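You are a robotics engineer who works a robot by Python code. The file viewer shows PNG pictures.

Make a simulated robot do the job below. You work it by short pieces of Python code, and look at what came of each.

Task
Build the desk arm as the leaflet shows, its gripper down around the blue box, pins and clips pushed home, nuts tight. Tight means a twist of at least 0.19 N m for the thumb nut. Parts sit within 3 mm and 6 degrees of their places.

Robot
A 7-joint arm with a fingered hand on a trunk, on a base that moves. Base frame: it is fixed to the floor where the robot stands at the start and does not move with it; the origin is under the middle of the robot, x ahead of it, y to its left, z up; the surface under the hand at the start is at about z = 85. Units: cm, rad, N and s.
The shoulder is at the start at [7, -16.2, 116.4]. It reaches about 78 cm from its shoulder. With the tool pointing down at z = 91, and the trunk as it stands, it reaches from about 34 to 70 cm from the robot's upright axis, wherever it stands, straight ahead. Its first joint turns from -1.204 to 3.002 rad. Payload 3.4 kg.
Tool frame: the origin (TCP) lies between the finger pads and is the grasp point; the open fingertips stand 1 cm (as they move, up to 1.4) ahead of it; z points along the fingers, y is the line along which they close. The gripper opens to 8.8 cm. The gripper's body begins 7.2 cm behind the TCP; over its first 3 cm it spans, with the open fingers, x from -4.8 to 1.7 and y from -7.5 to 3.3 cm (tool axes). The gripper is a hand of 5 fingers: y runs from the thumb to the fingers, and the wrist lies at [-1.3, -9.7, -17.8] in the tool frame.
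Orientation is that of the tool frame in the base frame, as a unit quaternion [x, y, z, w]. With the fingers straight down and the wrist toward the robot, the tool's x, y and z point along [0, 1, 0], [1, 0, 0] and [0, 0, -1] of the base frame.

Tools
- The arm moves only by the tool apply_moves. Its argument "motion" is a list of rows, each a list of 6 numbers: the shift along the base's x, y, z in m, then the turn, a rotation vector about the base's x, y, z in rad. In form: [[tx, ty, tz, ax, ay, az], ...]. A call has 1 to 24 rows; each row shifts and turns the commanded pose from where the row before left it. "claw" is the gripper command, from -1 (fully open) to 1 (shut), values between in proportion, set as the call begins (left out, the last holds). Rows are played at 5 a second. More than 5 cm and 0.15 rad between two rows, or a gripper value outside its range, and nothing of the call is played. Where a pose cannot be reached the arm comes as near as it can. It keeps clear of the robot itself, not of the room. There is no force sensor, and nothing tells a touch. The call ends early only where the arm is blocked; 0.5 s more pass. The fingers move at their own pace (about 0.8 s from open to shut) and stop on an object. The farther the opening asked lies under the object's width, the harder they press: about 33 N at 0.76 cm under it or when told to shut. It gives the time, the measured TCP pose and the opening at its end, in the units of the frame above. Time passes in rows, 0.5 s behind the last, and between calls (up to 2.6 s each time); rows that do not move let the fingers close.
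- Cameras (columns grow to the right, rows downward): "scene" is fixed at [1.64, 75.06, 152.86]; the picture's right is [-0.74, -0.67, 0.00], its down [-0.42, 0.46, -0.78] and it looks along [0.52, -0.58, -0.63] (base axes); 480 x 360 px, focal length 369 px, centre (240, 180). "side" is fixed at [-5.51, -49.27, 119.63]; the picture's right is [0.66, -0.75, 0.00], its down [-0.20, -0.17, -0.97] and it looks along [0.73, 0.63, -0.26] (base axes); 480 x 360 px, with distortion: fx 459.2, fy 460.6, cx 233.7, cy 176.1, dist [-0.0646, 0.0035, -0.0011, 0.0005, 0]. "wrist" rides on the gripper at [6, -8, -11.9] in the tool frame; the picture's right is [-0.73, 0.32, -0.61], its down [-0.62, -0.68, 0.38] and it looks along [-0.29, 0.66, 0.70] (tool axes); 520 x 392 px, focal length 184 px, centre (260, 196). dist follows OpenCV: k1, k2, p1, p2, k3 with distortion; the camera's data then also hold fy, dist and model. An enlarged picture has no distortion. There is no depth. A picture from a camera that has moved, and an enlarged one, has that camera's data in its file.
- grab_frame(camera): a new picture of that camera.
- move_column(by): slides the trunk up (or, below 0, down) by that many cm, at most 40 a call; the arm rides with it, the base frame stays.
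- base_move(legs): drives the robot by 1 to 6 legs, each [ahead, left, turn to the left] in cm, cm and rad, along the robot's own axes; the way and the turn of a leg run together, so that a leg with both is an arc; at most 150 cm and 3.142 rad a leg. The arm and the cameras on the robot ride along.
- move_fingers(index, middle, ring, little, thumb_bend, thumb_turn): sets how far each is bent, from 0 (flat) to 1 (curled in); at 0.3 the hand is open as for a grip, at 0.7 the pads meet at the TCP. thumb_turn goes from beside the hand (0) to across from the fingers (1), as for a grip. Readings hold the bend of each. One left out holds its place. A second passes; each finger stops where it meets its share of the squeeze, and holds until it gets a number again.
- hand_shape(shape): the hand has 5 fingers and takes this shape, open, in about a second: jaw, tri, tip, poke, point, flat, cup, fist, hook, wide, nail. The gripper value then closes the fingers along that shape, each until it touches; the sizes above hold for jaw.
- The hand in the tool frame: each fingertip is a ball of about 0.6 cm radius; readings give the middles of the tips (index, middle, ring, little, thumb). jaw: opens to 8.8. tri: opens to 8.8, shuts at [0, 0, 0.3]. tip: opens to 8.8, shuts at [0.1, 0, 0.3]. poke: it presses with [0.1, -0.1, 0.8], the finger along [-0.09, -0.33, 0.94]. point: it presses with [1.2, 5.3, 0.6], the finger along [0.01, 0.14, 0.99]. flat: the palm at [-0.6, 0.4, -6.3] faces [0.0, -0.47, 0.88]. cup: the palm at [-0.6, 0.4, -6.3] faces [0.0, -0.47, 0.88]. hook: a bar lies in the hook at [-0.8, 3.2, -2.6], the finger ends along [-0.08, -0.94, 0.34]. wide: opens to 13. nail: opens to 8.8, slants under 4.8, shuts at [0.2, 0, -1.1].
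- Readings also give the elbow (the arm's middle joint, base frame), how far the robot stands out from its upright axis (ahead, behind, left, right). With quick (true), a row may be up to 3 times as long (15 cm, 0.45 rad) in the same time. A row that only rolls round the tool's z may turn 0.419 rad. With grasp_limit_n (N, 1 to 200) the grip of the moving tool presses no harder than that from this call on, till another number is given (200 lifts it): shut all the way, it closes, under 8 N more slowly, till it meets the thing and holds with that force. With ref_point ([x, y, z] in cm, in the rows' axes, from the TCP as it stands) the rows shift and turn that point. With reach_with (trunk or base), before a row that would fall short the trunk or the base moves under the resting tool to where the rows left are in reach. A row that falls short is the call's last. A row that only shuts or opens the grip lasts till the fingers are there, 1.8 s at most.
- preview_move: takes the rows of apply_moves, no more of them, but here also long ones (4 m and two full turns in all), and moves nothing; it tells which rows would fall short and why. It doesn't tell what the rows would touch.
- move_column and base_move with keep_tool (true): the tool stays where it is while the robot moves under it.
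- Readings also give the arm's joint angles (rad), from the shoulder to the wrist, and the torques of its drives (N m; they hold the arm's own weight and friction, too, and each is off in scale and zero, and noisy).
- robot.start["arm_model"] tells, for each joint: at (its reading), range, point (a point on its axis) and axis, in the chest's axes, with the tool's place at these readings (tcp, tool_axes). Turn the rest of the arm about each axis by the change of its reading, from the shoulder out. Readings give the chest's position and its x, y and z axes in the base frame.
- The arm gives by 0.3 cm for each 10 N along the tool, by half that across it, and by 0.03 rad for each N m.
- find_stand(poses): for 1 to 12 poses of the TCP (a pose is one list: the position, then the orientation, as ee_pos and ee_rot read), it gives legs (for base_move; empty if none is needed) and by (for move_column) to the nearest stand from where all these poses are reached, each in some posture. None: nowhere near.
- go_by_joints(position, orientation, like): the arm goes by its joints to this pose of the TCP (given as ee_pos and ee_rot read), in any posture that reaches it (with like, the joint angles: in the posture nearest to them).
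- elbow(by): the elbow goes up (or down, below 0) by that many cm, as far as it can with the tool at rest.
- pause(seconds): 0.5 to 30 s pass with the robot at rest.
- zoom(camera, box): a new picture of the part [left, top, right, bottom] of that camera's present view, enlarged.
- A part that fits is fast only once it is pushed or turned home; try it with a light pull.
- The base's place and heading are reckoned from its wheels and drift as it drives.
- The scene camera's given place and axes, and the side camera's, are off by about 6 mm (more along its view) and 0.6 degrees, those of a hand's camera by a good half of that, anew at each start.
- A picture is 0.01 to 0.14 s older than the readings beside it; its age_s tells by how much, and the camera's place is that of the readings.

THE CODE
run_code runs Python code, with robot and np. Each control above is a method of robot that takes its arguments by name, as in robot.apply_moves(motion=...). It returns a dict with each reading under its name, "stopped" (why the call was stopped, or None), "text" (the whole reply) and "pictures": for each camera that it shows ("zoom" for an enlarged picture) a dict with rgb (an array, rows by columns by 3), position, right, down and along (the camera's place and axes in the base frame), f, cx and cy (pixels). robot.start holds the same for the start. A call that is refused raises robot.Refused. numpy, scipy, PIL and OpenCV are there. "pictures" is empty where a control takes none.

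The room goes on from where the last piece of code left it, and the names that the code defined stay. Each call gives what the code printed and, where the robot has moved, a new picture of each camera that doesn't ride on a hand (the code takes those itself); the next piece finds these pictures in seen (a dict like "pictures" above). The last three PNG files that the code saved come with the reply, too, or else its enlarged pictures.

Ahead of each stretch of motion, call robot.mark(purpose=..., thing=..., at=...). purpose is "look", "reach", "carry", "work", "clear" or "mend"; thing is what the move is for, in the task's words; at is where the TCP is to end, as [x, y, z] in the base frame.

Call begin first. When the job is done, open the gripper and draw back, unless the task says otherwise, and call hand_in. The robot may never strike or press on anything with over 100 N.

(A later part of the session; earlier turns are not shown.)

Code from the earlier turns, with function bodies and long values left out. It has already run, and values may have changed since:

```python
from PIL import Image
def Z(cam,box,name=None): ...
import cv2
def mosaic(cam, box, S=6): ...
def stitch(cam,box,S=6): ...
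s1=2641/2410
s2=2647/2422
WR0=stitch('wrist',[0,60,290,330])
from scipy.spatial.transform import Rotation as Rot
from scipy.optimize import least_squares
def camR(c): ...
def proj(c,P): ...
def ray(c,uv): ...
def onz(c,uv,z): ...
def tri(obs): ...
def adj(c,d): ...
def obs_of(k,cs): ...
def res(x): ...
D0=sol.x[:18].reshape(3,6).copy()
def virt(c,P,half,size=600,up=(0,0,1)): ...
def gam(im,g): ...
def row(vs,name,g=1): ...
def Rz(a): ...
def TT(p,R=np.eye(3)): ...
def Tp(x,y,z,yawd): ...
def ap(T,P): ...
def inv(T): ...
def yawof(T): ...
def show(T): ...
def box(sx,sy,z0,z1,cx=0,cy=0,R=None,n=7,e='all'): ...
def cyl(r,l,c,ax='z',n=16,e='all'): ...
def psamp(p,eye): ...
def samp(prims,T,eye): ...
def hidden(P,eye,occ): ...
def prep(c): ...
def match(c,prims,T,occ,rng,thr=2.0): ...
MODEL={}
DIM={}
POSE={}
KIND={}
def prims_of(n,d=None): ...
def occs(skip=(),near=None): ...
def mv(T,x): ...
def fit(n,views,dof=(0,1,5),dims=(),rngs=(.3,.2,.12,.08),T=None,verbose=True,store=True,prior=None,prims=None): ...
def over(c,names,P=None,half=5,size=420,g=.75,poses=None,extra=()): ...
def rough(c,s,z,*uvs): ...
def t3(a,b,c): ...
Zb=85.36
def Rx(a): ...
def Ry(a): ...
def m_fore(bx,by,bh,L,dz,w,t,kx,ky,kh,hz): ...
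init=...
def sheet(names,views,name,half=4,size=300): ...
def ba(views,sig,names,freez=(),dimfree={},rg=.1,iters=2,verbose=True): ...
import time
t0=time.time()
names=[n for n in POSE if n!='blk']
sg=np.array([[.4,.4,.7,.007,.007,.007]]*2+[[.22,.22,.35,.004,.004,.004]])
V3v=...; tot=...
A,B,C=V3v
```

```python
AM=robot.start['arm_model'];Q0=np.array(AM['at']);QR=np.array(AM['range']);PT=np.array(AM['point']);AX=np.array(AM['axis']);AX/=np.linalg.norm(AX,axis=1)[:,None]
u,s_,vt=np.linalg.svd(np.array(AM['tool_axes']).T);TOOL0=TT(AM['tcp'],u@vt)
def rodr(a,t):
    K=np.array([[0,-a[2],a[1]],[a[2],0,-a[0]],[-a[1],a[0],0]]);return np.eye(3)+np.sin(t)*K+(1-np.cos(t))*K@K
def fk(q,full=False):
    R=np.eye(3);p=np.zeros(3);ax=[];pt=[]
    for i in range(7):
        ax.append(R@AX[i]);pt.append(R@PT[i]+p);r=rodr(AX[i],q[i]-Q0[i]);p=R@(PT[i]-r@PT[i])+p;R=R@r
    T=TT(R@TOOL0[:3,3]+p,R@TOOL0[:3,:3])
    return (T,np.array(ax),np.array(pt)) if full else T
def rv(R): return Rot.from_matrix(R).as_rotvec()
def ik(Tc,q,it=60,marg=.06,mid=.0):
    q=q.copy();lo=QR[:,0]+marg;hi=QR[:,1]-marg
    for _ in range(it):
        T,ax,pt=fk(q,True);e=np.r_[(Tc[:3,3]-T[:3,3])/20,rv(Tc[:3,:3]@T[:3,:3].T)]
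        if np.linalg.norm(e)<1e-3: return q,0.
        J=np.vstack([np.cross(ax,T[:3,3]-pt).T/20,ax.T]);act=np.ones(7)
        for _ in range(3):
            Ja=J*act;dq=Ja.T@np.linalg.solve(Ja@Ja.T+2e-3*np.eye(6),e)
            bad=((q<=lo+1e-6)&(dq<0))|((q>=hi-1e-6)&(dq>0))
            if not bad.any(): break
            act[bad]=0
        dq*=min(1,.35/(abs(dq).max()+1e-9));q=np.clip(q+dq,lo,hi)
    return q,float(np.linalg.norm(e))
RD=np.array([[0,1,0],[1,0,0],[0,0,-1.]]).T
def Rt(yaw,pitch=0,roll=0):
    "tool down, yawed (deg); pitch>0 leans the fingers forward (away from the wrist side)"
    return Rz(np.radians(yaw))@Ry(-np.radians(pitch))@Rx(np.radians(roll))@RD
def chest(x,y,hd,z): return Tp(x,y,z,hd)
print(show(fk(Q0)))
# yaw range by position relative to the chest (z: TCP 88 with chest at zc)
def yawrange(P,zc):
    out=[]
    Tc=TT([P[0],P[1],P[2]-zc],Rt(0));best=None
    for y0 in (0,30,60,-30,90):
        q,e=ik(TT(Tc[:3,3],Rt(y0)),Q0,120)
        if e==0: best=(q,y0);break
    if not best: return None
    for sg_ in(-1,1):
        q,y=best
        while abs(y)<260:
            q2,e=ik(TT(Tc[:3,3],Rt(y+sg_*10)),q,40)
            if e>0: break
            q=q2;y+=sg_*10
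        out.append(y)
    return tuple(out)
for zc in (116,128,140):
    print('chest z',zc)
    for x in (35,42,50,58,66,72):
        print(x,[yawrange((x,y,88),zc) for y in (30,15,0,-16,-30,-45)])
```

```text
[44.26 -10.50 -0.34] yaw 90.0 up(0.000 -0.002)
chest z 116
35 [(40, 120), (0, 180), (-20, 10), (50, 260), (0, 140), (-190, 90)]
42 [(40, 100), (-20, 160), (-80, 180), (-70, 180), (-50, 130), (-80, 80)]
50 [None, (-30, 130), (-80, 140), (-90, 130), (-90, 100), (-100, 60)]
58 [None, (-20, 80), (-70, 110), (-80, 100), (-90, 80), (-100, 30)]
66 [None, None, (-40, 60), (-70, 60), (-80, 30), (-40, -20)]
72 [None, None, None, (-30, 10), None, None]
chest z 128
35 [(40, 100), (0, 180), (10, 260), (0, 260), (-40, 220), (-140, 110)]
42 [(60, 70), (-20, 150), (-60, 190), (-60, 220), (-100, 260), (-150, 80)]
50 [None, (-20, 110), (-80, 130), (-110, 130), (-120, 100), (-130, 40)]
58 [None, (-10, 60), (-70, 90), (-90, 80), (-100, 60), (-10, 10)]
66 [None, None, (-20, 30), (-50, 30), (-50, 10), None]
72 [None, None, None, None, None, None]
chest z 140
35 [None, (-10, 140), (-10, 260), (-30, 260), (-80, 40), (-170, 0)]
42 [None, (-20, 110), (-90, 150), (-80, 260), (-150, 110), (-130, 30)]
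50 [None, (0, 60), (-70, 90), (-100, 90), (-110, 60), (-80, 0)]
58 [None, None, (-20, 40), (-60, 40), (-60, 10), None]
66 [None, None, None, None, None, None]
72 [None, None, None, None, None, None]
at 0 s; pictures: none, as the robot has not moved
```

```python
print('table edge',onz(B,np.array([300,842])*s2,84.95),onz(B,np.array([1200,1250])*s2,84.95),onz(A,np.array([1500,905])*s1,84.95),onz(A,np.array([1000,1360])*s1,84.95))
print('table back',onz(B,np.array([2000,675])*s2,84.95))
# vectorised reach table: sample joint space by swivel IK
WT=ap(inv(TOOL0),PT[5]);SH=PT[1];print(WT)
def vrodr(a,t):
    K=np.array([[0,-a[2],a[1]],[a[2],0,-a[0]],[-a[1],a[0],0]]);return np.eye(3)+np.sin(t)[:,None,None]*K+(1-np.cos(t))[:,None,None]*(K@K)
def vfk(q):
    N=len(q);R=np.tile(np.eye(3),(N,1,1));p=np.zeros((N,3));ax=np.zeros((N,7,3));pt=np.zeros((N,7,3))
    for i in range(7):
        ax[:,i]=R@AX[i];pt[:,i]=R@PT[i]+p;r=vrodr(AX[i],q[:,i]-Q0[i]);p=np.einsum('nij,nj->ni',R,PT[i]-r@PT[i])+p;R=R@r
    return R@TOOL0[:3,3]+p,R@TOOL0[:3,:3],ax,pt
def vik(P,Rg,q,it=50,marg=.12):
    lo=QR[:,0]+marg;hi=QR[:,1]-marg;lo[3]=.35;q=np.clip(q,lo,hi)
    for _ in range(it):
        p,R,ax,pt=vfk(q);e=np.c_[(P-p)/20,Rot.from_matrix(Rg@R.transpose(0,2,1)).as_rotvec()]
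        J=np.concatenate([np.cross(ax,p[:,None]-pt)/20,ax],2).transpose(0,2,1);act=np.ones_like(q)
        for k in range(2):
            Ja=J*act[:,None,:];dq=np.einsum('nji,nj->ni',Ja,np.linalg.solve(Ja@Ja.transpose(0,2,1)+3e-3*np.eye(6),e[...,None])[...,0])
            act[((q<=lo+1e-6)&(dq<0))|((q>=hi-1e-6)&(dq>0))]=0
        dq*=np.minimum(1,.35/(abs(dq).max(1)+1e-9))[:,None];q=np.clip(q+dq,lo,hi)
    return q,np.linalg.norm(e,axis=1)
SEEDS=np.array([Q0,[1.2,.5,-.8,1.5,1.,-.5,0.],[1.6,1.2,-1.3,1.4,1.6,-.8,-.5],[.9,.8,-.3,1.6,1.5,-1.,1.5]])
def reach(Ts,Tch):
    Tc=np.array([inv(Tch)@T for T in Ts]);ok=np.zeros(len(Ts),bool)
    d=np.linalg.norm(Tc[:,:3,:3]@WT+Tc[:,:3,3]-SH,axis=1);cand=(d<57)&(d>21)
    for s in SEEDS:
        i=np.where(cand&~ok)[0]
        if len(i)==0: break
        q,e=vik(Tc[i,:3,3],Tc[i,:3,:3],np.tile(s,(len(i),1)));ok[i]=e<5e-3
    return ok
PL=POSE['plate'];pp=lambda x,y,z:ap(PL,[x,y,z])
jobs={'foot':(1.8,pp(0,8.12,1.8),2),'pcb':(1.2,pp(0,0,1.2),2),'cover':(1.8,pp(0,0,1.8),2),'HB':(2.9,pp(0,8.12,3.6),1),'HA':(2.9,pp(0,-8.12,10.1),-1),
'br1':(2,pp(0,9,6.3),2),'br2':(2,pp(0,-9,13),2),'V1':(4,pp(0,9,9.5),2),'V2':(4,pp(0,9,22),2),'V3':(4,pp(0,-9,16),2),'upper':(11,pp(0,9,18.5),2),'blue':(3,pp(0,-8.12,3),4),'grip':(8.3,pp(0,-8.12,8.3),2),'fore':(5.3,pp(0,0,19.5),1),'cam':(1.6,pp(0,-9,19),1)}
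def wrap(a): return (a+180)%360-180
Ts=[];lab=[]
for n,(gz,Pt,sym) in jobs.items():
    for k in range(4):
        y=wrap(yawof(POSE[n])+90*k);Ts.append(TT(ap(POSE[n],[0,0,gz]),Rt(y)));lab.append((n,'pick',k,round(y)))
        y=wrap(4.2+90*k+(180 if sym==-1 else 0));Ts.append(TT(Pt,Rt(y)));lab.append((n,'put',k,round(y)))
for n,P in dict(n1=ap(POSE['n1'],[0,0,1]),n2=ap(POSE['n2'],[0,0,1]),s1=pp(-5.2,8.12,1.5),s2=pp(5.2,8.12,1.5),p1=POSE['p1'][:3,3],p3=POSE['p3'][:3,3]).items():
    for y in range(-150,181,30): Ts.append(TT(P,Rt(y)));lab.append((n,'pick',0,y))
def report(st):
    ok=reach(Ts,chest(*st));d={}
    for o,l in zip(ok,lab):
        d.setdefault(l[0],{}).setdefault(l[1],[])
        if o: d[l[0]][l[1]].append(l[3])
    print(st);print('  '+' | '.join('%s %s'%(n,'>'.join(','.join(map(str,sorted(v))) or '-' for v in x.values())) for n,x in d.items()))
t0=time.time()
for st in [(7,22,0,120),(7,28,0,120),(7,20,20,120),(7,25,20,120),(7,18,40,120),(7,24,40,120)]: report(st)
print(time.time()-t0)
```

```text
table edge [37.613 35.607 84.95 ] [ 38.163 -10.009  84.95 ] [37.902 20.042 84.95 ] [37.468 51.246 84.95 ]
table back [99.29  -5.007 84.95 ]
[ -1.257  -9.691 -17.782]
(7, 22, 0, 120)
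  foot 4,94>- | pcb ->4,94 | cover ->4,94 | HB -99,-9,81>- | HA 0,90>4,94 | br1 -15,75>- | br2 -50,40>4,94 | V1 2,92>- | V2 -74,16>- | V3 -35,55>4,94 | upper 47,137>- | blue ->4,94 | grip ->4,94 | fore 1>4,94 | cam 1,91>4,94 | n1 -30,0,30,60,90,120 | n2 -60,-30,0,30 | s1 60,90 | s2 - | p1 -150,60,90,120,150,180 | p3 30,60,90,120,150
(7, 28, 0, 120)
  foot 4,94>94 | pcb ->4,94 | cover ->4,94 | HB -99,-9>94 | HA 0,90>4,94 | br1 -15,75>94 | br2 -50,40>4,94 | V1 2>94 | V2 -74,16>94 | V3 -125,-35,55>4,94 | upper 47,137>94 | blue ->4,94 | grip ->4,94 | fore -89,1>4,94 | cam 1,91>4,94 | n1 -60,-30,0,30,60,90 | n2 -60,-30,0,30 | s1 30,60,90,120 | s2 30,60,90 | p1 60,90,120,150,180 | p3 30,60,90,120
(7, 20, 20, 120)
  foot 4,94>4,94 | pcb -73,17>4,94 | cover -45>4,94 | HB -99,-9,81>4,94 | HA 0,90>4,94 | br1 -15,75,165>4,94 | br2 -50,40>4,94 | V1 2,92>4,94 | V2 -74,16>4,94 | V3 -35,55,145>4,94 | upper 137>4,94 | blue ->4,94 | grip -53,37>4,94 | fore -89,1,91>4,94 | cam -179,91>4,94 | n1 -60,-30,0,30,60,90,120,150,180 | n2 -90,-60,-30,0,30,60 | s1 30,60,90,120,150 | s2 0,30,60,90 | p1 90,120,150,180 | p3 60,90,120,150
(7, 25, 20, 120)
  foot -86,4,94>4,94 | pcb -73>4,94 | cover -45>4,94 | HB -99,-9>4,94 | HA 0,90>4,94 | br1 -15,75>4,94 | br2 -50,40>4,94 | V1 2,92>4,94 | V2 -74,16>4,94 | V3 -125,-35,55>4,94 | upper 47>4,94 | blue ->4,94 | grip -53,37>4,94 | fore -89,1>4,94 | cam -179,91>4,94 | n1 -150,-90,-60,-30,0,30,60,90,120,150 | n2 -90,-60,-30,0,30,60 | s1 0,30,60,90,120,150 | s2 0,30,60,90,120 | p1 90,120,150 | p3 30,60,90,120,150
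(7, 18, 40, 120)
  foot -176,-86,4,94>4,94 | pcb -73,17>4,94 | cover -45,45>4,94 | HB -99,-9,81>4,94 | HA 0,90>4,94 | br1 -15,75>4,94 | br2 -50,40>4,94 | V1 -88,2,92>4,94 | V2 -74,16>4,94 | V3 -35,55>4,94 | upper 137>4,94 | blue ->-176,4,94 | grip -53,37>4,94 | fore -89,1,91>4,94 | cam -179,91>4,94 | n1 -150,-120,-90,-30,0,30,60,90,120,150,180 | n2 -90,-60,-30,0,30,60 | s1 0,30,60,90,120,150 | s2 -30,0,30,60,90,120 | p1 120,150,180 | p3 -150,-120,60,90,120,150,180
(7, 24, 40, 120)
  foot -176,-86,4,94>4,94 | pcb -73>-176,4,94 | cover -45>-176,4,94 | HB -99,-9>4,94 | HA -90,0,90>94 | br1 -15,75,165>4,94 | br2 -50,40>94 | V1 -88,2,92>4,94 | V2 -74,16>4,94 | V3 -125,-35,55>94 | upper 47,137>4,94 | blue ->-176,94 | grip -53,37>-176,94 | fore -89,1>4,94 | cam 91>94 | n1 -150,-90,-60,-30,0,30,60,90,120,150 | n2 -90,-60,-30,0,30,60 | s1 -30,0,30,60,90,120,150,180 | s2 -30,0,30,60,90,120,150 | p1 -150,90,120,150,180 | p3 -150,-120,30,60,90,120,150,180
3.2884128093719482
at 0 s; pictures: none, as the robot has not moved
```

```python
for st in [(8,20,25,116.4),(8,22,25,116.4),(8,20,32,116.4),(6,20,35,116.4),(8,21,28,124)]: report(st)
r=robot.preview_move(motion=[[0.06,0.035,-0.2,0,0,0.07]]);print(r['text'])
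```

```text
(8, 20, 25, 116.4)
  foot -176,4,94>4,94 | pcb -73,17>4,94 | cover -45,45>4,94 | HB -99,-9,81>4,94 | HA 0,90>4,94 | br1 75>4,94 | br2 -50,40>4,94 | V1 2,92>4,94 | V2 -74,16>4,94 | V3 -35,55>4,94 | upper 137>4,94 | blue ->4,94 | grip -53,37>4,94 | fore -89,1,91>4,94 | cam -179,91>4,94 | n1 0,30,60,90,120,150,180 | n2 -90,-60,-30,0,30,60 | s1 0,30,60,90,120,150 | s2 0,30,60,90,120 | p1 120,150 | p3 60,90,120,150,180
(8, 22, 25, 116.4)
  foot -86,4,94>4,94 | pcb -73,17>4,94 | cover -45,45>4,94 | HB -99,-9,81>4,94 | HA 0,90>4,94 | br1 75>4,94 | br2 -50,40>4,94 | V1 2,92>4,94 | V2 -74,16>4,94 | V3 -125,-35,55>4,94 | upper 137>4,94 | blue ->4,94 | grip -53,37>4,94 | fore -89,1,91>4,94 | cam -179,91>4,94 | n1 -90,0,30,60,90,120,150,180 | n2 -90,-60,-30,0,30,60 | s1 0,30,60,90,120,150 | s2 0,30,60,90,120 | p1 120,150 | p3 60,90,120,150,180
(8, 20, 32, 116.4)
  foot -176,-86,4,94>4,94 | pcb -73,17>4,94 | cover -45,45>4,94 | HB -99,-9,81>4,94 | HA 0,90>4,94 | br1 75>4,94 | br2 -50,40>4,94 | V1 2,92>4,94 | V2 -74,16>4,94 | V3 -125,-35,55>4,94 | upper 137>4,94 | blue ->-176,4,94 | grip -53,37>4,94 | fore -89,1,91>4,94 | cam -179,91>4,94 | n1 -150,-90,0,30,60,90,120,150,180 | n2 -90,-60,-30,0,30,60 | s1 0,30,60,90,120,150 | s2 0,30,60,90,120 | p1 120,150,180 | p3 -150,60,90,120,150,180
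(6, 20, 35, 116.4)
  foot -86,4,94>4,94 | pcb -73,17>4,94 | cover -45,45>4,94 | HB -99,-9>4,94 | HA 0,90>4,94 | br1 -15,75>4,94 | br2 -50,40>4,94 | V1 -88,2,92>4,94 | V2 -74,16>4,94 | V3 -35,55>4,94 | upper 137>4,94 | blue ->4,94 | grip -53,37>4,94 | fore -89,1,91>4,94 | cam 91>4,94 | n1 -150,-90,0,30,60,90,120,150,180 | n2 -90,-60,-30,0,30,60 | s1 -30,0,30,60,90,120,150 | s2 -30,0,30,60,90,120 | p1 120,150,180 | p3 -150,-120,60,90,120,150,180
(8, 21, 28, 124)
  foot -86,4,94>4,94 | pcb -73,17>4,94 | cover -45>4,94 | HB -99,-9,81>4,94 | HA 0,90>-176,4,94 | br1 -15,75,165>4,94 | br2 -50,40>4,94 | V1 2,92>4,94 | V2 -74,16>4,94 | V3 -35,55>4,94 | upper 137>4,94 | blue ->-176,4,94 | grip -53,37>-176,4,94 | fore -89,1,91>4,94 | cam -179,91>4,94 | n1 -90,-60,-30,0,30,60,90,120,150,180 | n2 -90,-60,-30,0,30,60 | s1 0,30,60,90,120,150 | s2 0,30,60,90,120 | p1 90,120,150,180 | p3 -150,60,90,120,150,180
every row is in reach
fingertips at the last pose, as now bent (base frame): [[55.2, -6.4, 95.8], [55.4, -7.8, 95.7], [55.5, -9.2, 96.0], [55.4, -10.5, 97.6], [45.3, -7.6, 95.9]]
at 0 s; pictures: scene, side
```

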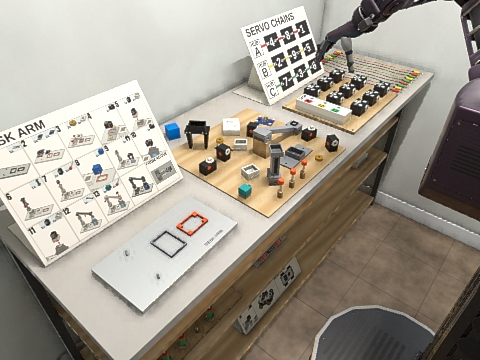

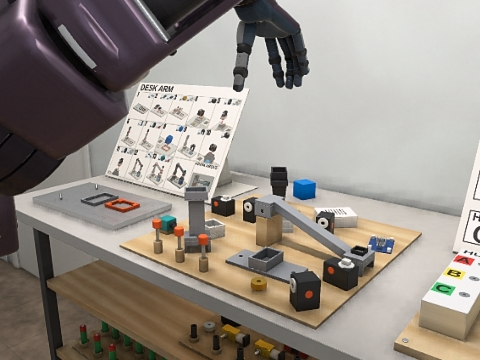

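```python
LOG=[];LAST=robot.start
def meas(r=None):
    r=r or LAST; return TT(r['ee_pos'],Rot.from_quat(r['ee_rot']).as_matrix())
def ypr(R):
    a=Rot.from_matrix(R@RD.T).as_euler('ZYX',degrees=True);return np.array([a[0],-a[1],a[2]])
def rec(r,tag=''):
    global LAST
    LAST=r;LOG.append((tag,{k:v for k,v in r.items() if k not in('pictures',)}))
    T=meas(r);print('%s t=%.1f pos %s ypr %s w %.2f'%(tag,r['time'],np.round(T[:3,3],2),np.round(ypr(T[:3,:3]),1),r['gripper_width']),('STOP: '+str(r['stopped'])) if r['stopped'] else '')
    return r
robot.mark(purpose='reach',thing='servo foot',at=[50.8,-7.4,87.3])
r=rec(robot.base_move(legs=[[7.1,20.3,0],[0,0,0.576]],keep_tool=True),'base');print(r['text'])
r=rec(robot.hand_shape(shape='tri'),'tri');print(r['text'])
```

```text
base t=3.8 pos [ 44.48 -10.41 115.89] ypr [ 0.  -0.1  0.2] w 8.77 
time: 3.8
ee_pos: [44.48, -10.41, 115.89]
ee_rot: [0.707, 0.707, 0.001, -0.002]
gripper_width: 8.77
shape: jaw
bend: [0.3, 0.3, 0.3, 0.3, 0.3, 0.97]
fingertips: [[0.47, 4.95, 0.18], [-0.96, 5.0, 0.33], [-2.28, 5.03, 0.06], [-3.62, 4.85, -1.63], [0.0, -5.0, 0.1]]
joint angles: [2.726, 1.281, -2.145, 2.239, 1.63, -1.419, 0.913]
joint torques: [5.23, -8.62, 4.19, -2.23, -0.36, 0.3, 0.09]
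elbow: [18.14, -30.31, 125.99]
trunk travel left (down, up): [-65.0, 29.0]
robot x, y, heading: [5.11, 14.41, 0.001]
stands out: [45.7, 26.1, 26.1, 52.4]
chest position: [5.1, 14.65, 116.4]
chest axes: [[1.0, 0.0022, 0.0001], [-0.0022, 1.0, 0.0024], [0.0, -0.0024, 1.0]]
cut short: leg 1
tri t=4.7 pos [ 44.54 -10.56 115.93] ypr [ 0.  -0.1  0.1] w 8.63 
time: 4.7
ee_pos: [44.54, -10.56, 115.93]
ee_rot: [0.707, 0.707, 0.0, -0.001]
gripper_width: 8.63
shape: tri
bend: [0.31, 0.3, 0.92, 0.92, 0.3, 0.97]
fingertips: [[0.73, 4.82, 0.14], [-0.69, 5.01, 0.32], [-2.06, -0.44, -4.16], [-3.02, -0.78, -4.6], [0.0, -5.0, 0.1]]
joint angles: [2.726, 1.279, -2.145, 2.239, 1.63, -1.419, 0.915]
joint torques: [5.86, -8.11, 3.99, -2.45, -0.39, 0.24, 0.02]
elbow: [18.3, -30.26, 126.06]
trunk travel left (down, up): [-65.0, 29.0]
robot x, y, heading: [5.12, 14.4, 0.001]
stands out: [45.7, 26.1, 26.1, 52.3]
chest position: [5.12, 14.68, 116.4]
chest axes: [[1.0, 0.0022, -0.0001], [-0.0022, 1.0, 0.0021], [0.0001, -0.0021, 1.0]]
at 5 s; pictures: scene, side
```

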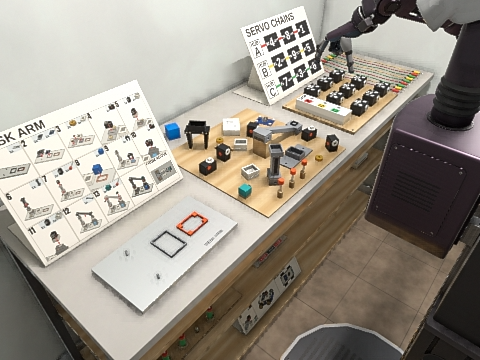

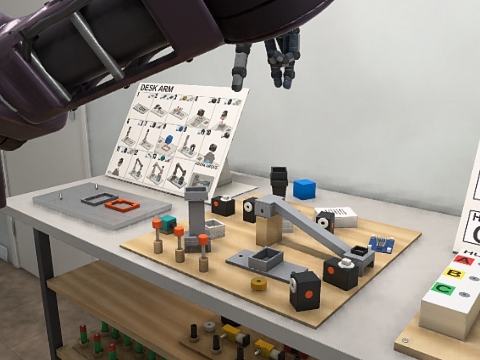

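```python
from scipy.spatial.transform import Slerp
c2=dict(A);c2['position']=A['position']-np.array([5.05,14.96,0]);f6=lambda u:np.array([(u[0]-240)*6+1441,(u[1]-180)*6+721])
print('chest corner',tri([(A,f6((417,191))),(c2,f6((365,218)))]))
CMD=meas()
def interp(Ta,Tb,t): return TT(Ta[:3,3]*(1-t)+Tb[:3,3]*t,Rot.from_rotvec(t*rv(Tb[:3,:3]@Ta[:3,:3].T)).as_matrix()@Ta[:3,:3])
def plan(W,v=4.2,w=.135,acc=.4,vend=.25,blend=4.,start=None,vstart=None):
    W=[CMD if start is None else start]+list(W);D=[W[0]]
    L=[np.linalg.norm(W[i+1][:3,3]-W[i][:3,3]) for i in range(len(W)-1)]
    cut=[0]+[min(blend,L[i-1]*.5,L[i]*.5) for i in range(1,len(W)-1)]+[0]
    for i in range(len(W)-1):
        a=cut[i]/L[i] if L[i]>1e-6 else 0;b=1-cut[i+1]/L[i] if L[i]>1e-6 else 1
        D+=[interp(W[i],W[i+1],t) for t in np.linspace(a,b,30)]
        if i<len(W)-2 and cut[i+1]>0:
            p0=D[-1];p2=interp(W[i+1],W[i+2],cut[i+1]/L[i+1])
            D+=[interp(interp(p0,W[i+1],t),interp(W[i+1],p2,t),t) for t in np.linspace(0,1,16)]
    ds=[max(np.linalg.norm(b[:3,3]-a[:3,3])/v,np.linalg.norm(rv(b[:3,:3]@a[:3,:3].T))/w)+1e-9 for a,b in zip(D,D[1:])]
    S=np.r_[0,np.cumsum(ds)];tot=S[-1];N=1
    while True:
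        k=np.arange(N);pr=np.minimum(1,np.minimum((acc if vstart is None else vstart)+acc*k,vend+acc*.75*(N-1-k)))
        if pr.sum()>=tot: break
        N+=1
    out=[]
    for s in np.cumsum(pr)/pr.sum()*tot:
        j=min(np.searchsorted(S,s,'right')-1,len(D)-2);out.append(interp(D[j],D[j+1],min(1,(s-S[j])/(S[j+1]-S[j]))))
    out[-1]=W[-1];return out
def rows_of(Ts,start=None):
    p=CMD if start is None else start;o=[]
    for T in Ts: o.append([float(x) for x in np.r_[(T[:3,3]-p[:3,3])/100,rv(T[:3,:3]@p[:3,:3].T)]]);p=T
    return o
def preview(Ts,quiet=False):
    st=max(1,int(np.ceil(len(Ts)/24)));sub=Ts[::-1][::st][::-1]
    t=robot.preview_move(motion=rows_of(sub))['text'];ok=t.startswith('every row')
    if not(ok and quiet): print(t)
    return ok
def play(Ts,claw=None,tag='',check=True,**kw):
    global CMD
    if check and not preview(Ts,True): raise RuntimeError('preview failed')
    n=int(np.ceil(len(Ts)/24));sz=int(np.ceil(len(Ts)/n))
    for i in range(0,len(Ts),sz):
        ch=Ts[i:i+sz];k=dict(kw)
        if claw is not None and i==0: k['claw']=float(claw)
        r=robot.apply_moves(motion=rows_of(ch),**k);CMD=ch[-1];rec(r,'%s[%d]'%(tag,len(ch)))
        e=meas()[:3,3]-CMD[:3,3];er=rv(meas()[:3,:3]@CMD[:3,:3].T)
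        print('   err',np.round(e,2),np.round(er,3),'elbow',r['elbow'],'q',np.round(r['joint angles'],2))
        if r['stopped'] or 'short' in r['text'] or 'blocked' in r['text']: print(r['text']);raise RuntimeError('stopped')
    return r
def go(W,claw=None,tag='',check=True,kw={},**k): return play(plan(W,**k),claw,tag,check,**kw)
def cl(w,full=8.8): return float(np.clip(1-2*w/full,-1,1))
go([TT([50.8,-7.2,99],Rt(3.9))],claw=cl(7.4),tag='pre')
print(LAST['fingertips'])
r=rec(robot.base_move(legs=[[0,0,0.576],[4.6,3.7,0]],keep_tool=True),'base');print(r['text'])
```

```text
chest corner (array([ 12.204,   3.427, 100.296]), [6.539833156529088, 7.054075835451984])
pre[7] t=7.1 pos [50.76 -6.92 99.14] ypr [ 3.8 -0.2  0.1] w 7.28 
   err [-0.04  0.28  0.14] [ 0.001  0.004 -0.002] elbow [25.42, -28.97, 122.14] q [ 2.09  1.18 -2.16  2.25  1.06 -1.04  1.17]
[[0.69, 4.19, 0.25], [-0.64, 4.34, 0.28], [-2.08, -0.58, -4.62], [-3.1, -0.73, -5.18], [-0.02, -4.46, 0.21]]
base t=13.8 pos [51.17 -6.33 99.12] ypr [ 4.6 -0.1  0.4] w 7.28 
time: 13.8
ee_pos: [51.17, -6.33, 99.12]
ee_rot: [0.678, 0.735, 0.002, -0.003]
gripper_width: 7.28
shape: tri
bend: [0.37, 0.36, 0.95, 0.96, 0.38, 0.98]
fingertips: [[0.69, 4.19, 0.25], [-0.64, 4.34, 0.28], [-2.08, -0.58, -4.62], [-3.1, -0.73, -5.18], [-0.02, -4.46, 0.21]]
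joint angles: [2.014, 2.375, -1.662, 2.353, 1.215, -1.368, 0.45]
joint torques: [-3.36, -4.63, 4.35, 0.59, -0.24, 0.28, 0.1]
elbow: [19.33, -18.64, 107.4]
trunk travel left (down, up): [-65.0, 29.0]
robot x, y, heading: [6.83, 20.24, 0.581]
stands out: [27.5, 26.1, 26.1, 52.3]
chest position: [7.09, 20.29, 116.27]
chest axes: [[0.836, 0.5487, 0.0012], [-0.5487, 0.836, 0.0025], [0.0004, -0.0028, 1.0]]
at 14 s; pictures: scene, side
```

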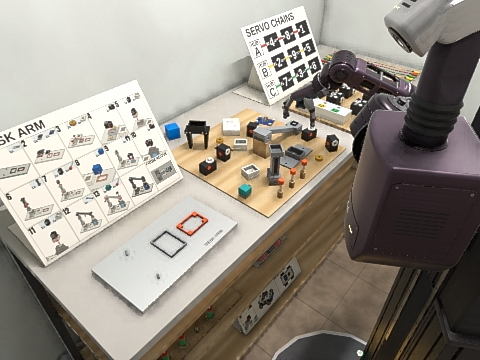

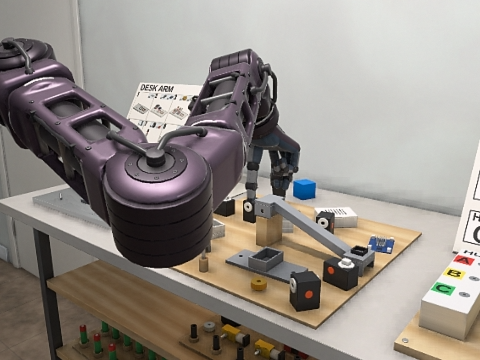

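```python
CAL={'scene':A,'side':B}
def camT(c): return TT(c['position'],camR(c))
def setT(c,T):
    o={k:v for k,v in c.items()};o['position']=T[:3,3].copy();o['right'],o['down'],o['along']=T[:3,:3].T.copy();return o
MOUNT0=inv(meas(robot.start))@camT(WR0)      # given mount
MOUNT=inv(meas(robot.start))@camT(C)         # estimated true mount (vision frame = robot frame at start)
OFF=np.eye(4)                                # vision <- robot readings
print(MOUNT0,'\n',MOUNT)
def tool(): return OFF@meas()
def fixcam(cam,p):
    if cam=='wrist':
        o=setT(p,OFF@meas()@MOUNT);o['given']=camT(p);o['tool']=meas()
    else: o=setT(p,camT(CAL[cam]))
    o['name']=cam;return o
def rawuv(cam,P):
    c=dict(robot.start['pictures'][cam]);c=fixcam(cam,c);q=(np.array(P)-c['position'])@camR(c);x=q[:2]/q[2]
    if cam=='side':
        r2=x@x;x=x*(1-.0646*r2+.0035*r2*r2)
    return np.array([c['cx'],c['cy']])+c['f']*x,c['f']/q[2]
def snap(cam,P,half=5,S=6):
    uv,sc=rawuv(cam,P);W,H=(520,392) if cam=='wrist' else (480,360);w,h=W/S,H/S
    rx=max(half*sc*1.1,w/2-1);ry=max(half*sc*1.1,h/2-1)
    if rx<=w/2 and ry<=h/2:
        x0=float(np.clip(uv[0]-w/2,0,W-w));y0=float(np.clip(uv[1]-h/2,0,H-h))
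        return fixcam(cam,robot.zoom(camera=cam,box=[x0,y0,x0+w,y0+h])['pictures']['zoom'])
    return fixcam(cam,stitch(cam,[max(0,uv[0]-rx),max(0,uv[1]-ry),min(W,uv[0]+rx)-w*.09,min(H,uv[1]+ry)-h*.09],S))
def wide(S=3): return fixcam('wrist',stitch('wrist',[0,0,520-520/S*.11,392-392/S*.11],S))
def locate(c,names,rngs=(.6,.4,.25,.15,.1),verbose=True):
    c0=c
    for rg in rngs:
        M={n:match(c,prims_of(n),POSE[n],occs((n,)),rg) for n in names};M={n:m for n,m in M.items() if len(m[0])>4}
        Ps={n:samp(prims_of(n),POSE[n],c['position'])[0][m[0]] for n,m in M.items()}
        def f(x):
            v=adj(c,x);return np.concatenate([((proj(v,Ps[n])-m[1])*m[2]).sum(1)/m[3] for n,m in M.items()]+[x*.02])
        s=least_squares(f,np.zeros(6),loss='cauchy',f_scale=max(.02,rg/5),x_scale=[1,1,1,.02,.02,.02]);c=adj(c,s.x)
    d=camT(c)@inv(camT(c0))
    if verbose: print('locate: n',len(s.fun),'med %.3f'%np.median(abs(s.fun)),'shift',np.round(c['position']-c0['position'],2),'rot',np.round(rv(d[:3,:3]),4))
    return c
def overall(c,names,name,scale=1.,g=.8):
    im=np.ascontiguousarray(gam(c['rgb'],g))
    for n in names:
        pr=prims_of(n);Q,D=samp(pr,POSE[n],c['position']);ok=~hidden(Q,c['position'],[(pr,POSE[n])]+occs((n,)))&((Q-c['position'])@c['along']>2)
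        for a,b in zip(proj(c,Q[ok]-.07*D[ok]),proj(c,Q[ok]+.07*D[ok])):
            if abs(a).max()<9000: cv2.line(im,tuple(((a-.5)*16).astype(int)),tuple(((b-.5)*16).astype(int)),(0,255,0),1,cv2.LINE_AA,4)
    Image.fromarray(cv2.resize(im,None,fx=scale,fy=scale,interpolation=cv2.INTER_AREA)).save(name)
t0=time.time();W1=wide();print(time.time()-t0,W1['rgb'].shape)
print(inv(W1['tool'])@W1['given'])
STATIC=[n for n in POSE if n!='blk']
W1c=locate(W1,STATIC,rngs=(1.,.8,.6,.4,.25,.15,.1))
overall(W1c,STATIC,'a.png')
```

```text
[[ -0.725  -0.625  -0.288   6.076]
 [  0.324  -0.679   0.659  -7.836]
 [ -0.607   0.385   0.695 -11.98 ]
 [  0.      0.      0.      1.   ]] 
 [[ -0.725  -0.625  -0.291   6.007]
 [  0.323  -0.68    0.658  -7.466]
 [ -0.609   0.383   0.695 -11.685]
 [  0.      0.      0.      1.   ]]
12.967646360397339 (1176, 1560, 3)
[[ -0.723  -0.627  -0.29    5.923]
 [  0.325  -0.679   0.658  -8.069]
 [ -0.61    0.382   0.695 -11.879]
 [  0.      0.      0.      1.   ]]
locate: n 1052 med 0.059 shift [-0.28 -0.93 -0.57] rot [ 0.009 -0.006  0.005]
at 14 s; pictures: a.png
```

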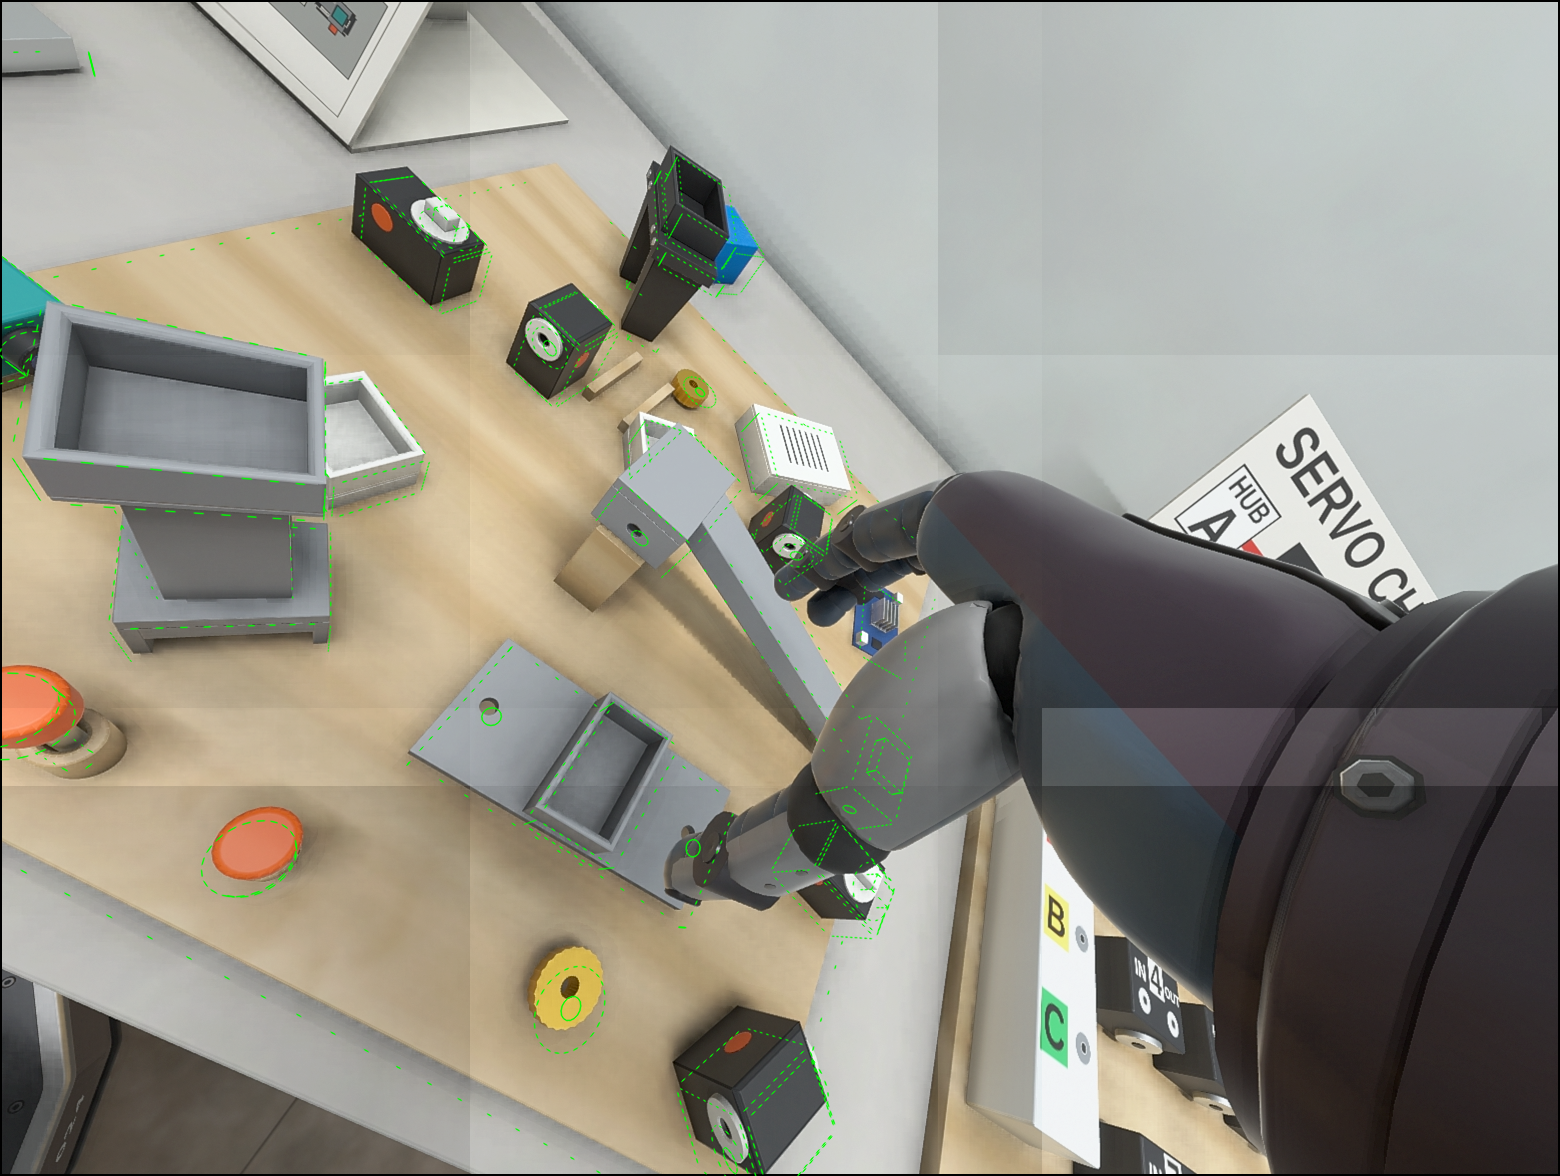

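```python
print(W1['f'],W1['cx'],W1['cy'])
PALM=np.array([(915,545),(930,480),(975,462),(1130,505),(1390,590),(1600,555),(1600,1200),(1200,1200),(1190,1000),(1040,830),(1010,790),(890,865),(860,890),(780,850),(780,780),(815,700),(870,640),(940,600)],float)
PALMn=(PALM-[W1['cx'],W1['cy']])/W1['f']
def addmask(c,tips=None):
    m=np.zeros(c['rgb'].shape[:2],np.uint8);topx=lambda q:(np.array(q)*c['f']+[c['cx'],c['cy']])
    cv2.fillPoly(m,[topx(PALMn).astype(np.int32)],1);tips=np.array(tips or LAST['fingertips'])
    for i,base in ((0,(930,525)),(1,(940,565)),(4,(820,840))):
        q=ap(inv(MOUNT),tips[i]);a=topx(q[:2]/q[2]);b=topx((np.array(base)-[W1['cx'],W1['cy']])/W1['f']);r=.85/q[2]*c['f']
        cv2.line(m,tuple(a.astype(int)),tuple(b.astype(int)),1,int(2*r));mid=(a*.6+b*.4)
        cv2.line(m,tuple(mid.astype(int)),tuple(b.astype(int)),1,int(2.9*r))
    c['mask']=m>0;return c
def pnp(c,corr):
    P=np.array([p for p,u in corr]);U=np.array([u for p,u in corr],float)
    s=least_squares(lambda x:np.r_[(proj(adj(c,x),P)-U).ravel(),x*.1],np.zeros(6),x_scale=[1,1,1,.02,.02,.02]);print('pnp',np.round(s.fun[:-6],1));return adj(c,s.x)
addmask(W1)
w=pnp(W1,[(ap(POSE['foot'],[-5.2,0,.66]),(488,706)),(ap(POSE['n1'],[0,0,1.37]),(570,987)),(POSE['p3'][:3,3],(257,841)),(ap(POSE['V1'],[-1.9,0,3.48]),(544,339)),(ap(POSE['HA'],[0,.9,4.35]),(440,207)),(ap(POSE['foot'],[-6.4,-2.8,.66]),(409,751)),(ap(POSE['foot'],[-6.4,2.8,.66]),(511,640)),(ap(POSE['upper'],[-2.03,1.74,11.55]),(48,302))])
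W1c=locate(w,STATIC,rngs=(.25,.15,.1,.08))
print('given',show(W1['given']),'found',show(camT(W1c)))
print('tool from cam',show(camT(W1c)@inv(MOUNT)),' reading',show(meas()))
print(camT(W1c)@inv(W1['given']))
overall(W1c,STATIC,'a.png',.8)
```

```text
551.0 780.0 588.0
pnp [ 1.   0.2 -0.5 -0.9  2.1  1.6 -1.4  1.7  3.1  1.   0.1 -0.4 -3.  -2.4 -1.3 -0.7]
locate: n 1601 med 0.015 shift [-0.02 -0.03 -0.05] rot [ 0.002 -0.001  0.001]
given [42.67 -1.16 111.05] yaw -61.3 up(0.678 -0.231) found [42.79 -1.89 110.71] yaw -62.0 up(0.675 -0.241)
tool from cam [50.62 -7.31 98.98] yaw 94.0 up(-0.003 0.005)  reading [51.17 -6.33 99.12] yaw 94.6 up(-0.002 0.007)
[[ 1.     0.014  0.001  0.082]
 [-0.014  1.     0.001 -0.244]
 [-0.001 -0.001  1.    -0.319]
 [ 0.     0.     0.     1.   ]]
at 14 s; pictures: a.png
```

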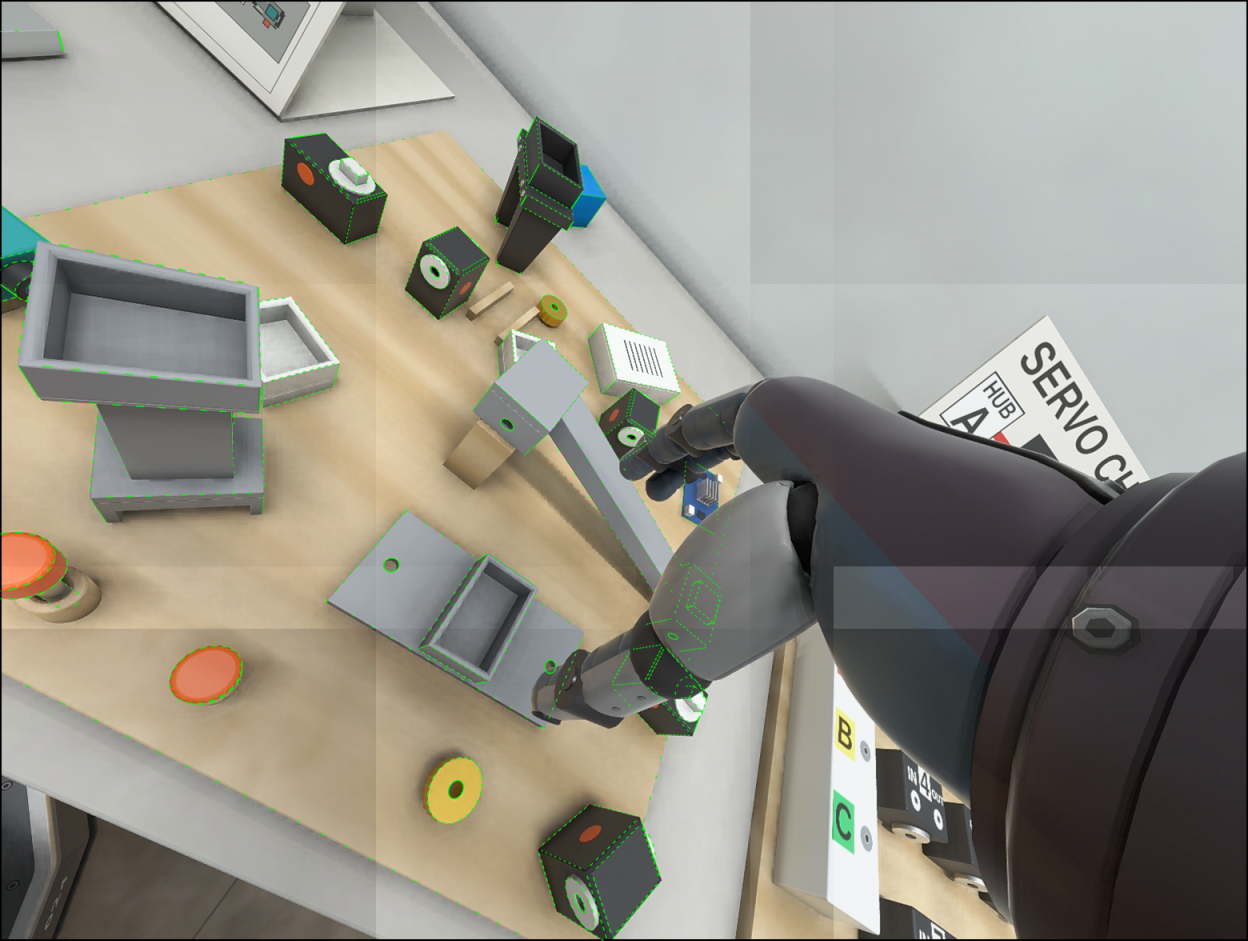

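```python
TOOLV=camT(W1c)@inv(MOUNT)
OFF=TOOLV@inv(meas())
def tipsheet(name,Tt=None,idx=(0,4),half=2.2,size=440,views=None):
    Tt=tool() if Tt is None else Tt;tips=ap(Tt,np.array(LAST['fingertips']));out=[];vs=[]
    for i in idx:
        rowi=[]
        for cam in ('scene','side','wrist'):
            c=snap(cam,tips[i],half);v=virt(c,tips[i],half,size);vs.append(v);im=np.ascontiguousarray(gam(v['rgb'],.5))
            for j in (0,1,4):
                u=proj(v,tips[j])[0];rr=.6*v['f']/np.linalg.norm(tips[j]-v['position'])
                for a in np.arange(0,6.28,.3): cv2.circle(im,tuple(((u-.5+rr*np.array([np.cos(a),np.sin(a)]))*16).astype(int)),16,(0,255,0),-1,cv2.LINE_AA,4)
            rowi.append(im)
        out.append(np.hstack(rowi))
    Image.fromarray(np.vstack(out)).save(name);return vs
TV=tipsheet('a.png')
```

```text
at 14 s; pictures: a.png
```

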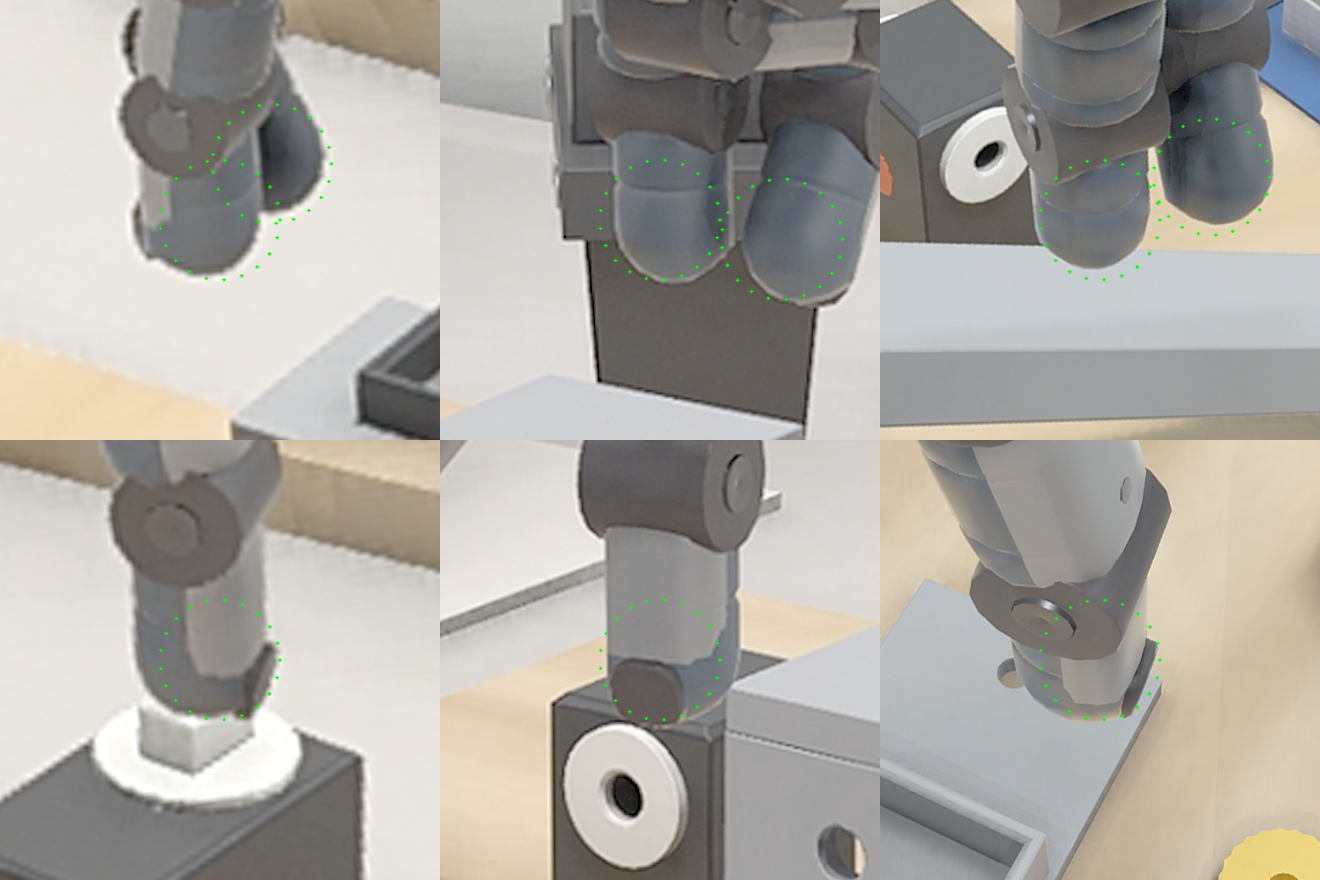

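```python
ft=np.array(LAST['fingertips']);ds=[]
for j,vs,uv in ((0,TV[:3],[(203,218),(671-440,226),(1091-880,211)]),(1,TV[:3],[(272,156),(799-440,248),(1217-880,168)]),(4,TV[3:],[(201,655-440),(674-440,660-440),(1080-880,655-440)])):
    P,e=tri(list(zip(vs,np.array(uv,float))));d=ap(inv(tool()),P)-ft[j];print(j,d,np.round(e,1));ds.append(d)
d=np.mean(ds,0);print(d)
MOUNT=TT(-d)@MOUNT;print(MOUNT[:3,3])
TOOLV=camT(W1c)@inv(MOUNT);OFF=TOOLV@inv(meas());print(OFF)
print('CMD',show(CMD),'meas',show(meas()))
# distance of the forearm part from the foot's socket
print(ap(inv(POSE['foot']),[ap(POSE['fore'],[-1.1,y,0]) for y in (2,3.5,5)]))
r=robot.preview_move(motion=[[0,-.004,-.118,0,0,0]]);print(r['text'])
```

```text
0 [-0.014  0.211  0.075] [3.1 3.7 1.9]
1 [-0.149  0.105  0.044] [3.7 4.9 3.4]
4 [-0.011  0.22   0.038] [3.3 1.7 2.7]
[-0.058  0.179  0.052]
[  6.065  -7.645 -11.737]
[[ 1.     0.011  0.001 -0.406]
 [-0.011  1.     0.002 -0.696]
 [-0.001 -0.002  1.    -0.152]
 [ 0.     0.     0.     1.   ]]
CMD [50.80 -7.20 99.00] yaw 93.9 up(0.000 0.000) meas [51.17 -6.33 99.12] yaw 94.6 up(-0.002 0.007)
[[ 1.69   7.715  0.   ]
 [ 0.192  7.789  0.   ]
 [-1.307  7.863  0.   ]]
every row is in reach
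fingertips at the last pose, as now bent (base frame): [[55.3, -5.7, 86.9], [55.5, -7.0, 86.9], [50.8, -8.9, 91.8], [50.7, -9.9, 92.4], [46.8, -7.1, 87.0]]
at 14 s; pictures: scene, side
```

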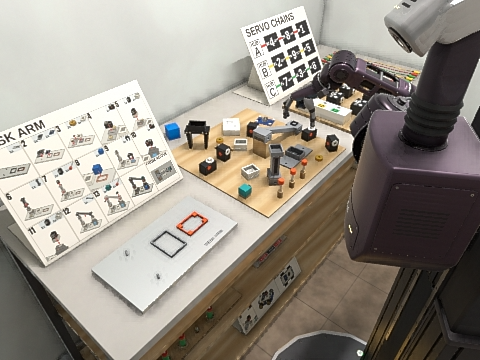

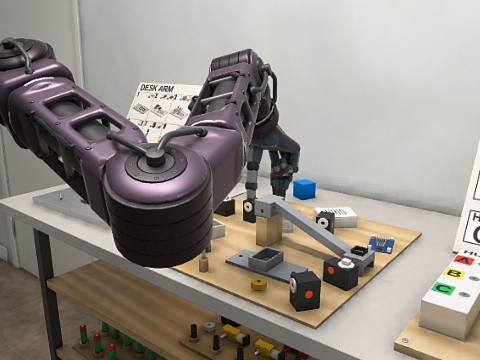

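```python
def setoff(Tv,Tm,yaw=None):
    global OFF
    a=rv(Tv[:3,:3]@Tm[:3,:3].T)[2] if yaw is None else yaw
    OFF=TT(Tv[:3,3]-Rz(a)@Tm[:3,3],Rz(a))
setoff(TOOLV,meas(),-.011);CMD=meas()
BIAS=(np.zeros(3),np.eye(3))
def setbias():
    global BIAS
    T=OFF@CMD;BIAS=(TOOLV[:3,3]-T[:3,3],TOOLV[:3,:3]@T[:3,:3].T);print('bias',np.round(BIAS[0],2),np.round(rv(BIAS[1]),3))
def od(T,b=True):
    if b: T=TT(T[:3,3]-BIAS[0],BIAS[1].T@T[:3,:3])
    return inv(OFF)@T
def up(T,dz,dx=0,dy=0): T=T.copy();T[:3,3]+=[dx,dy,dz];return T
HELD=None;HREL=None
def look(S=3,names=None,rngs=(.35,.2,.12,.08),bias=True):
    global TOOLV,WV
    w=addmask(wide(S))
    if HELD: POSE[HELD]=tool()@HREL
    WV=locate(w,[n for n in (names or POSE) if n not in('blk',HELD)],rngs=rngs);TOOLV=camT(WV)@inv(MOUNT)
    if HELD: POSE[HELD]=TOOLV@HREL
    print('tool',np.round(TOOLV[:3,3],2),np.round(ypr(TOOLV[:3,:3]),2))
    if bias: setbias()
    return WV
def wsnap(P,half=4,S=6):
    c=snap('wrist',P,half,S);c=setT(c,TOOLV@MOUNT);return addmask(c)
def hold(n=1): return [CMD.copy() for _ in range(n)]
setbias()
G=TT(ap(POSE['foot'],[0,0,1.85]),Rt(yawof(POSE['foot'])+90))
robot.mark(purpose='reach',thing='servo foot',at=list(map(float,od(G)[:3,3])))
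go([od(G)],tag='down',v=3.5,vend=.15)
look();print('to go',np.round(G[:3,3]-TOOLV[:3,3],2))
overall(WV,STATIC,'a.png',.6)
```

```text
bias [ 0. -0.  0.] [-0.002  0.001 -0.   ]
down[6] t=16.0 pos [51.17 -6.25 87.34] ypr [ 4.9  0.1 -0.1] w 7.28 
   err [ 0.03  0.12 -0.16] [-0.004 -0.     0.005] elbow [18.28, -19.6, 110.52] q [ 1.79  2.36 -2.08  2.27  0.84 -0.85  0.65]
locate: n 746 med 0.017 shift [0.01 0.01 0.06] rot [ 0.001  0.001 -0.004]
tool [50.78 -7.28 87.19] [3.98 0.01 0.  ]
bias [ 0.    0.11 -0.11] [-0.002  0.001  0.001]
to go [-0.   -0.11  0.11]
at 16 s; pictures: scene, side, a.png
```

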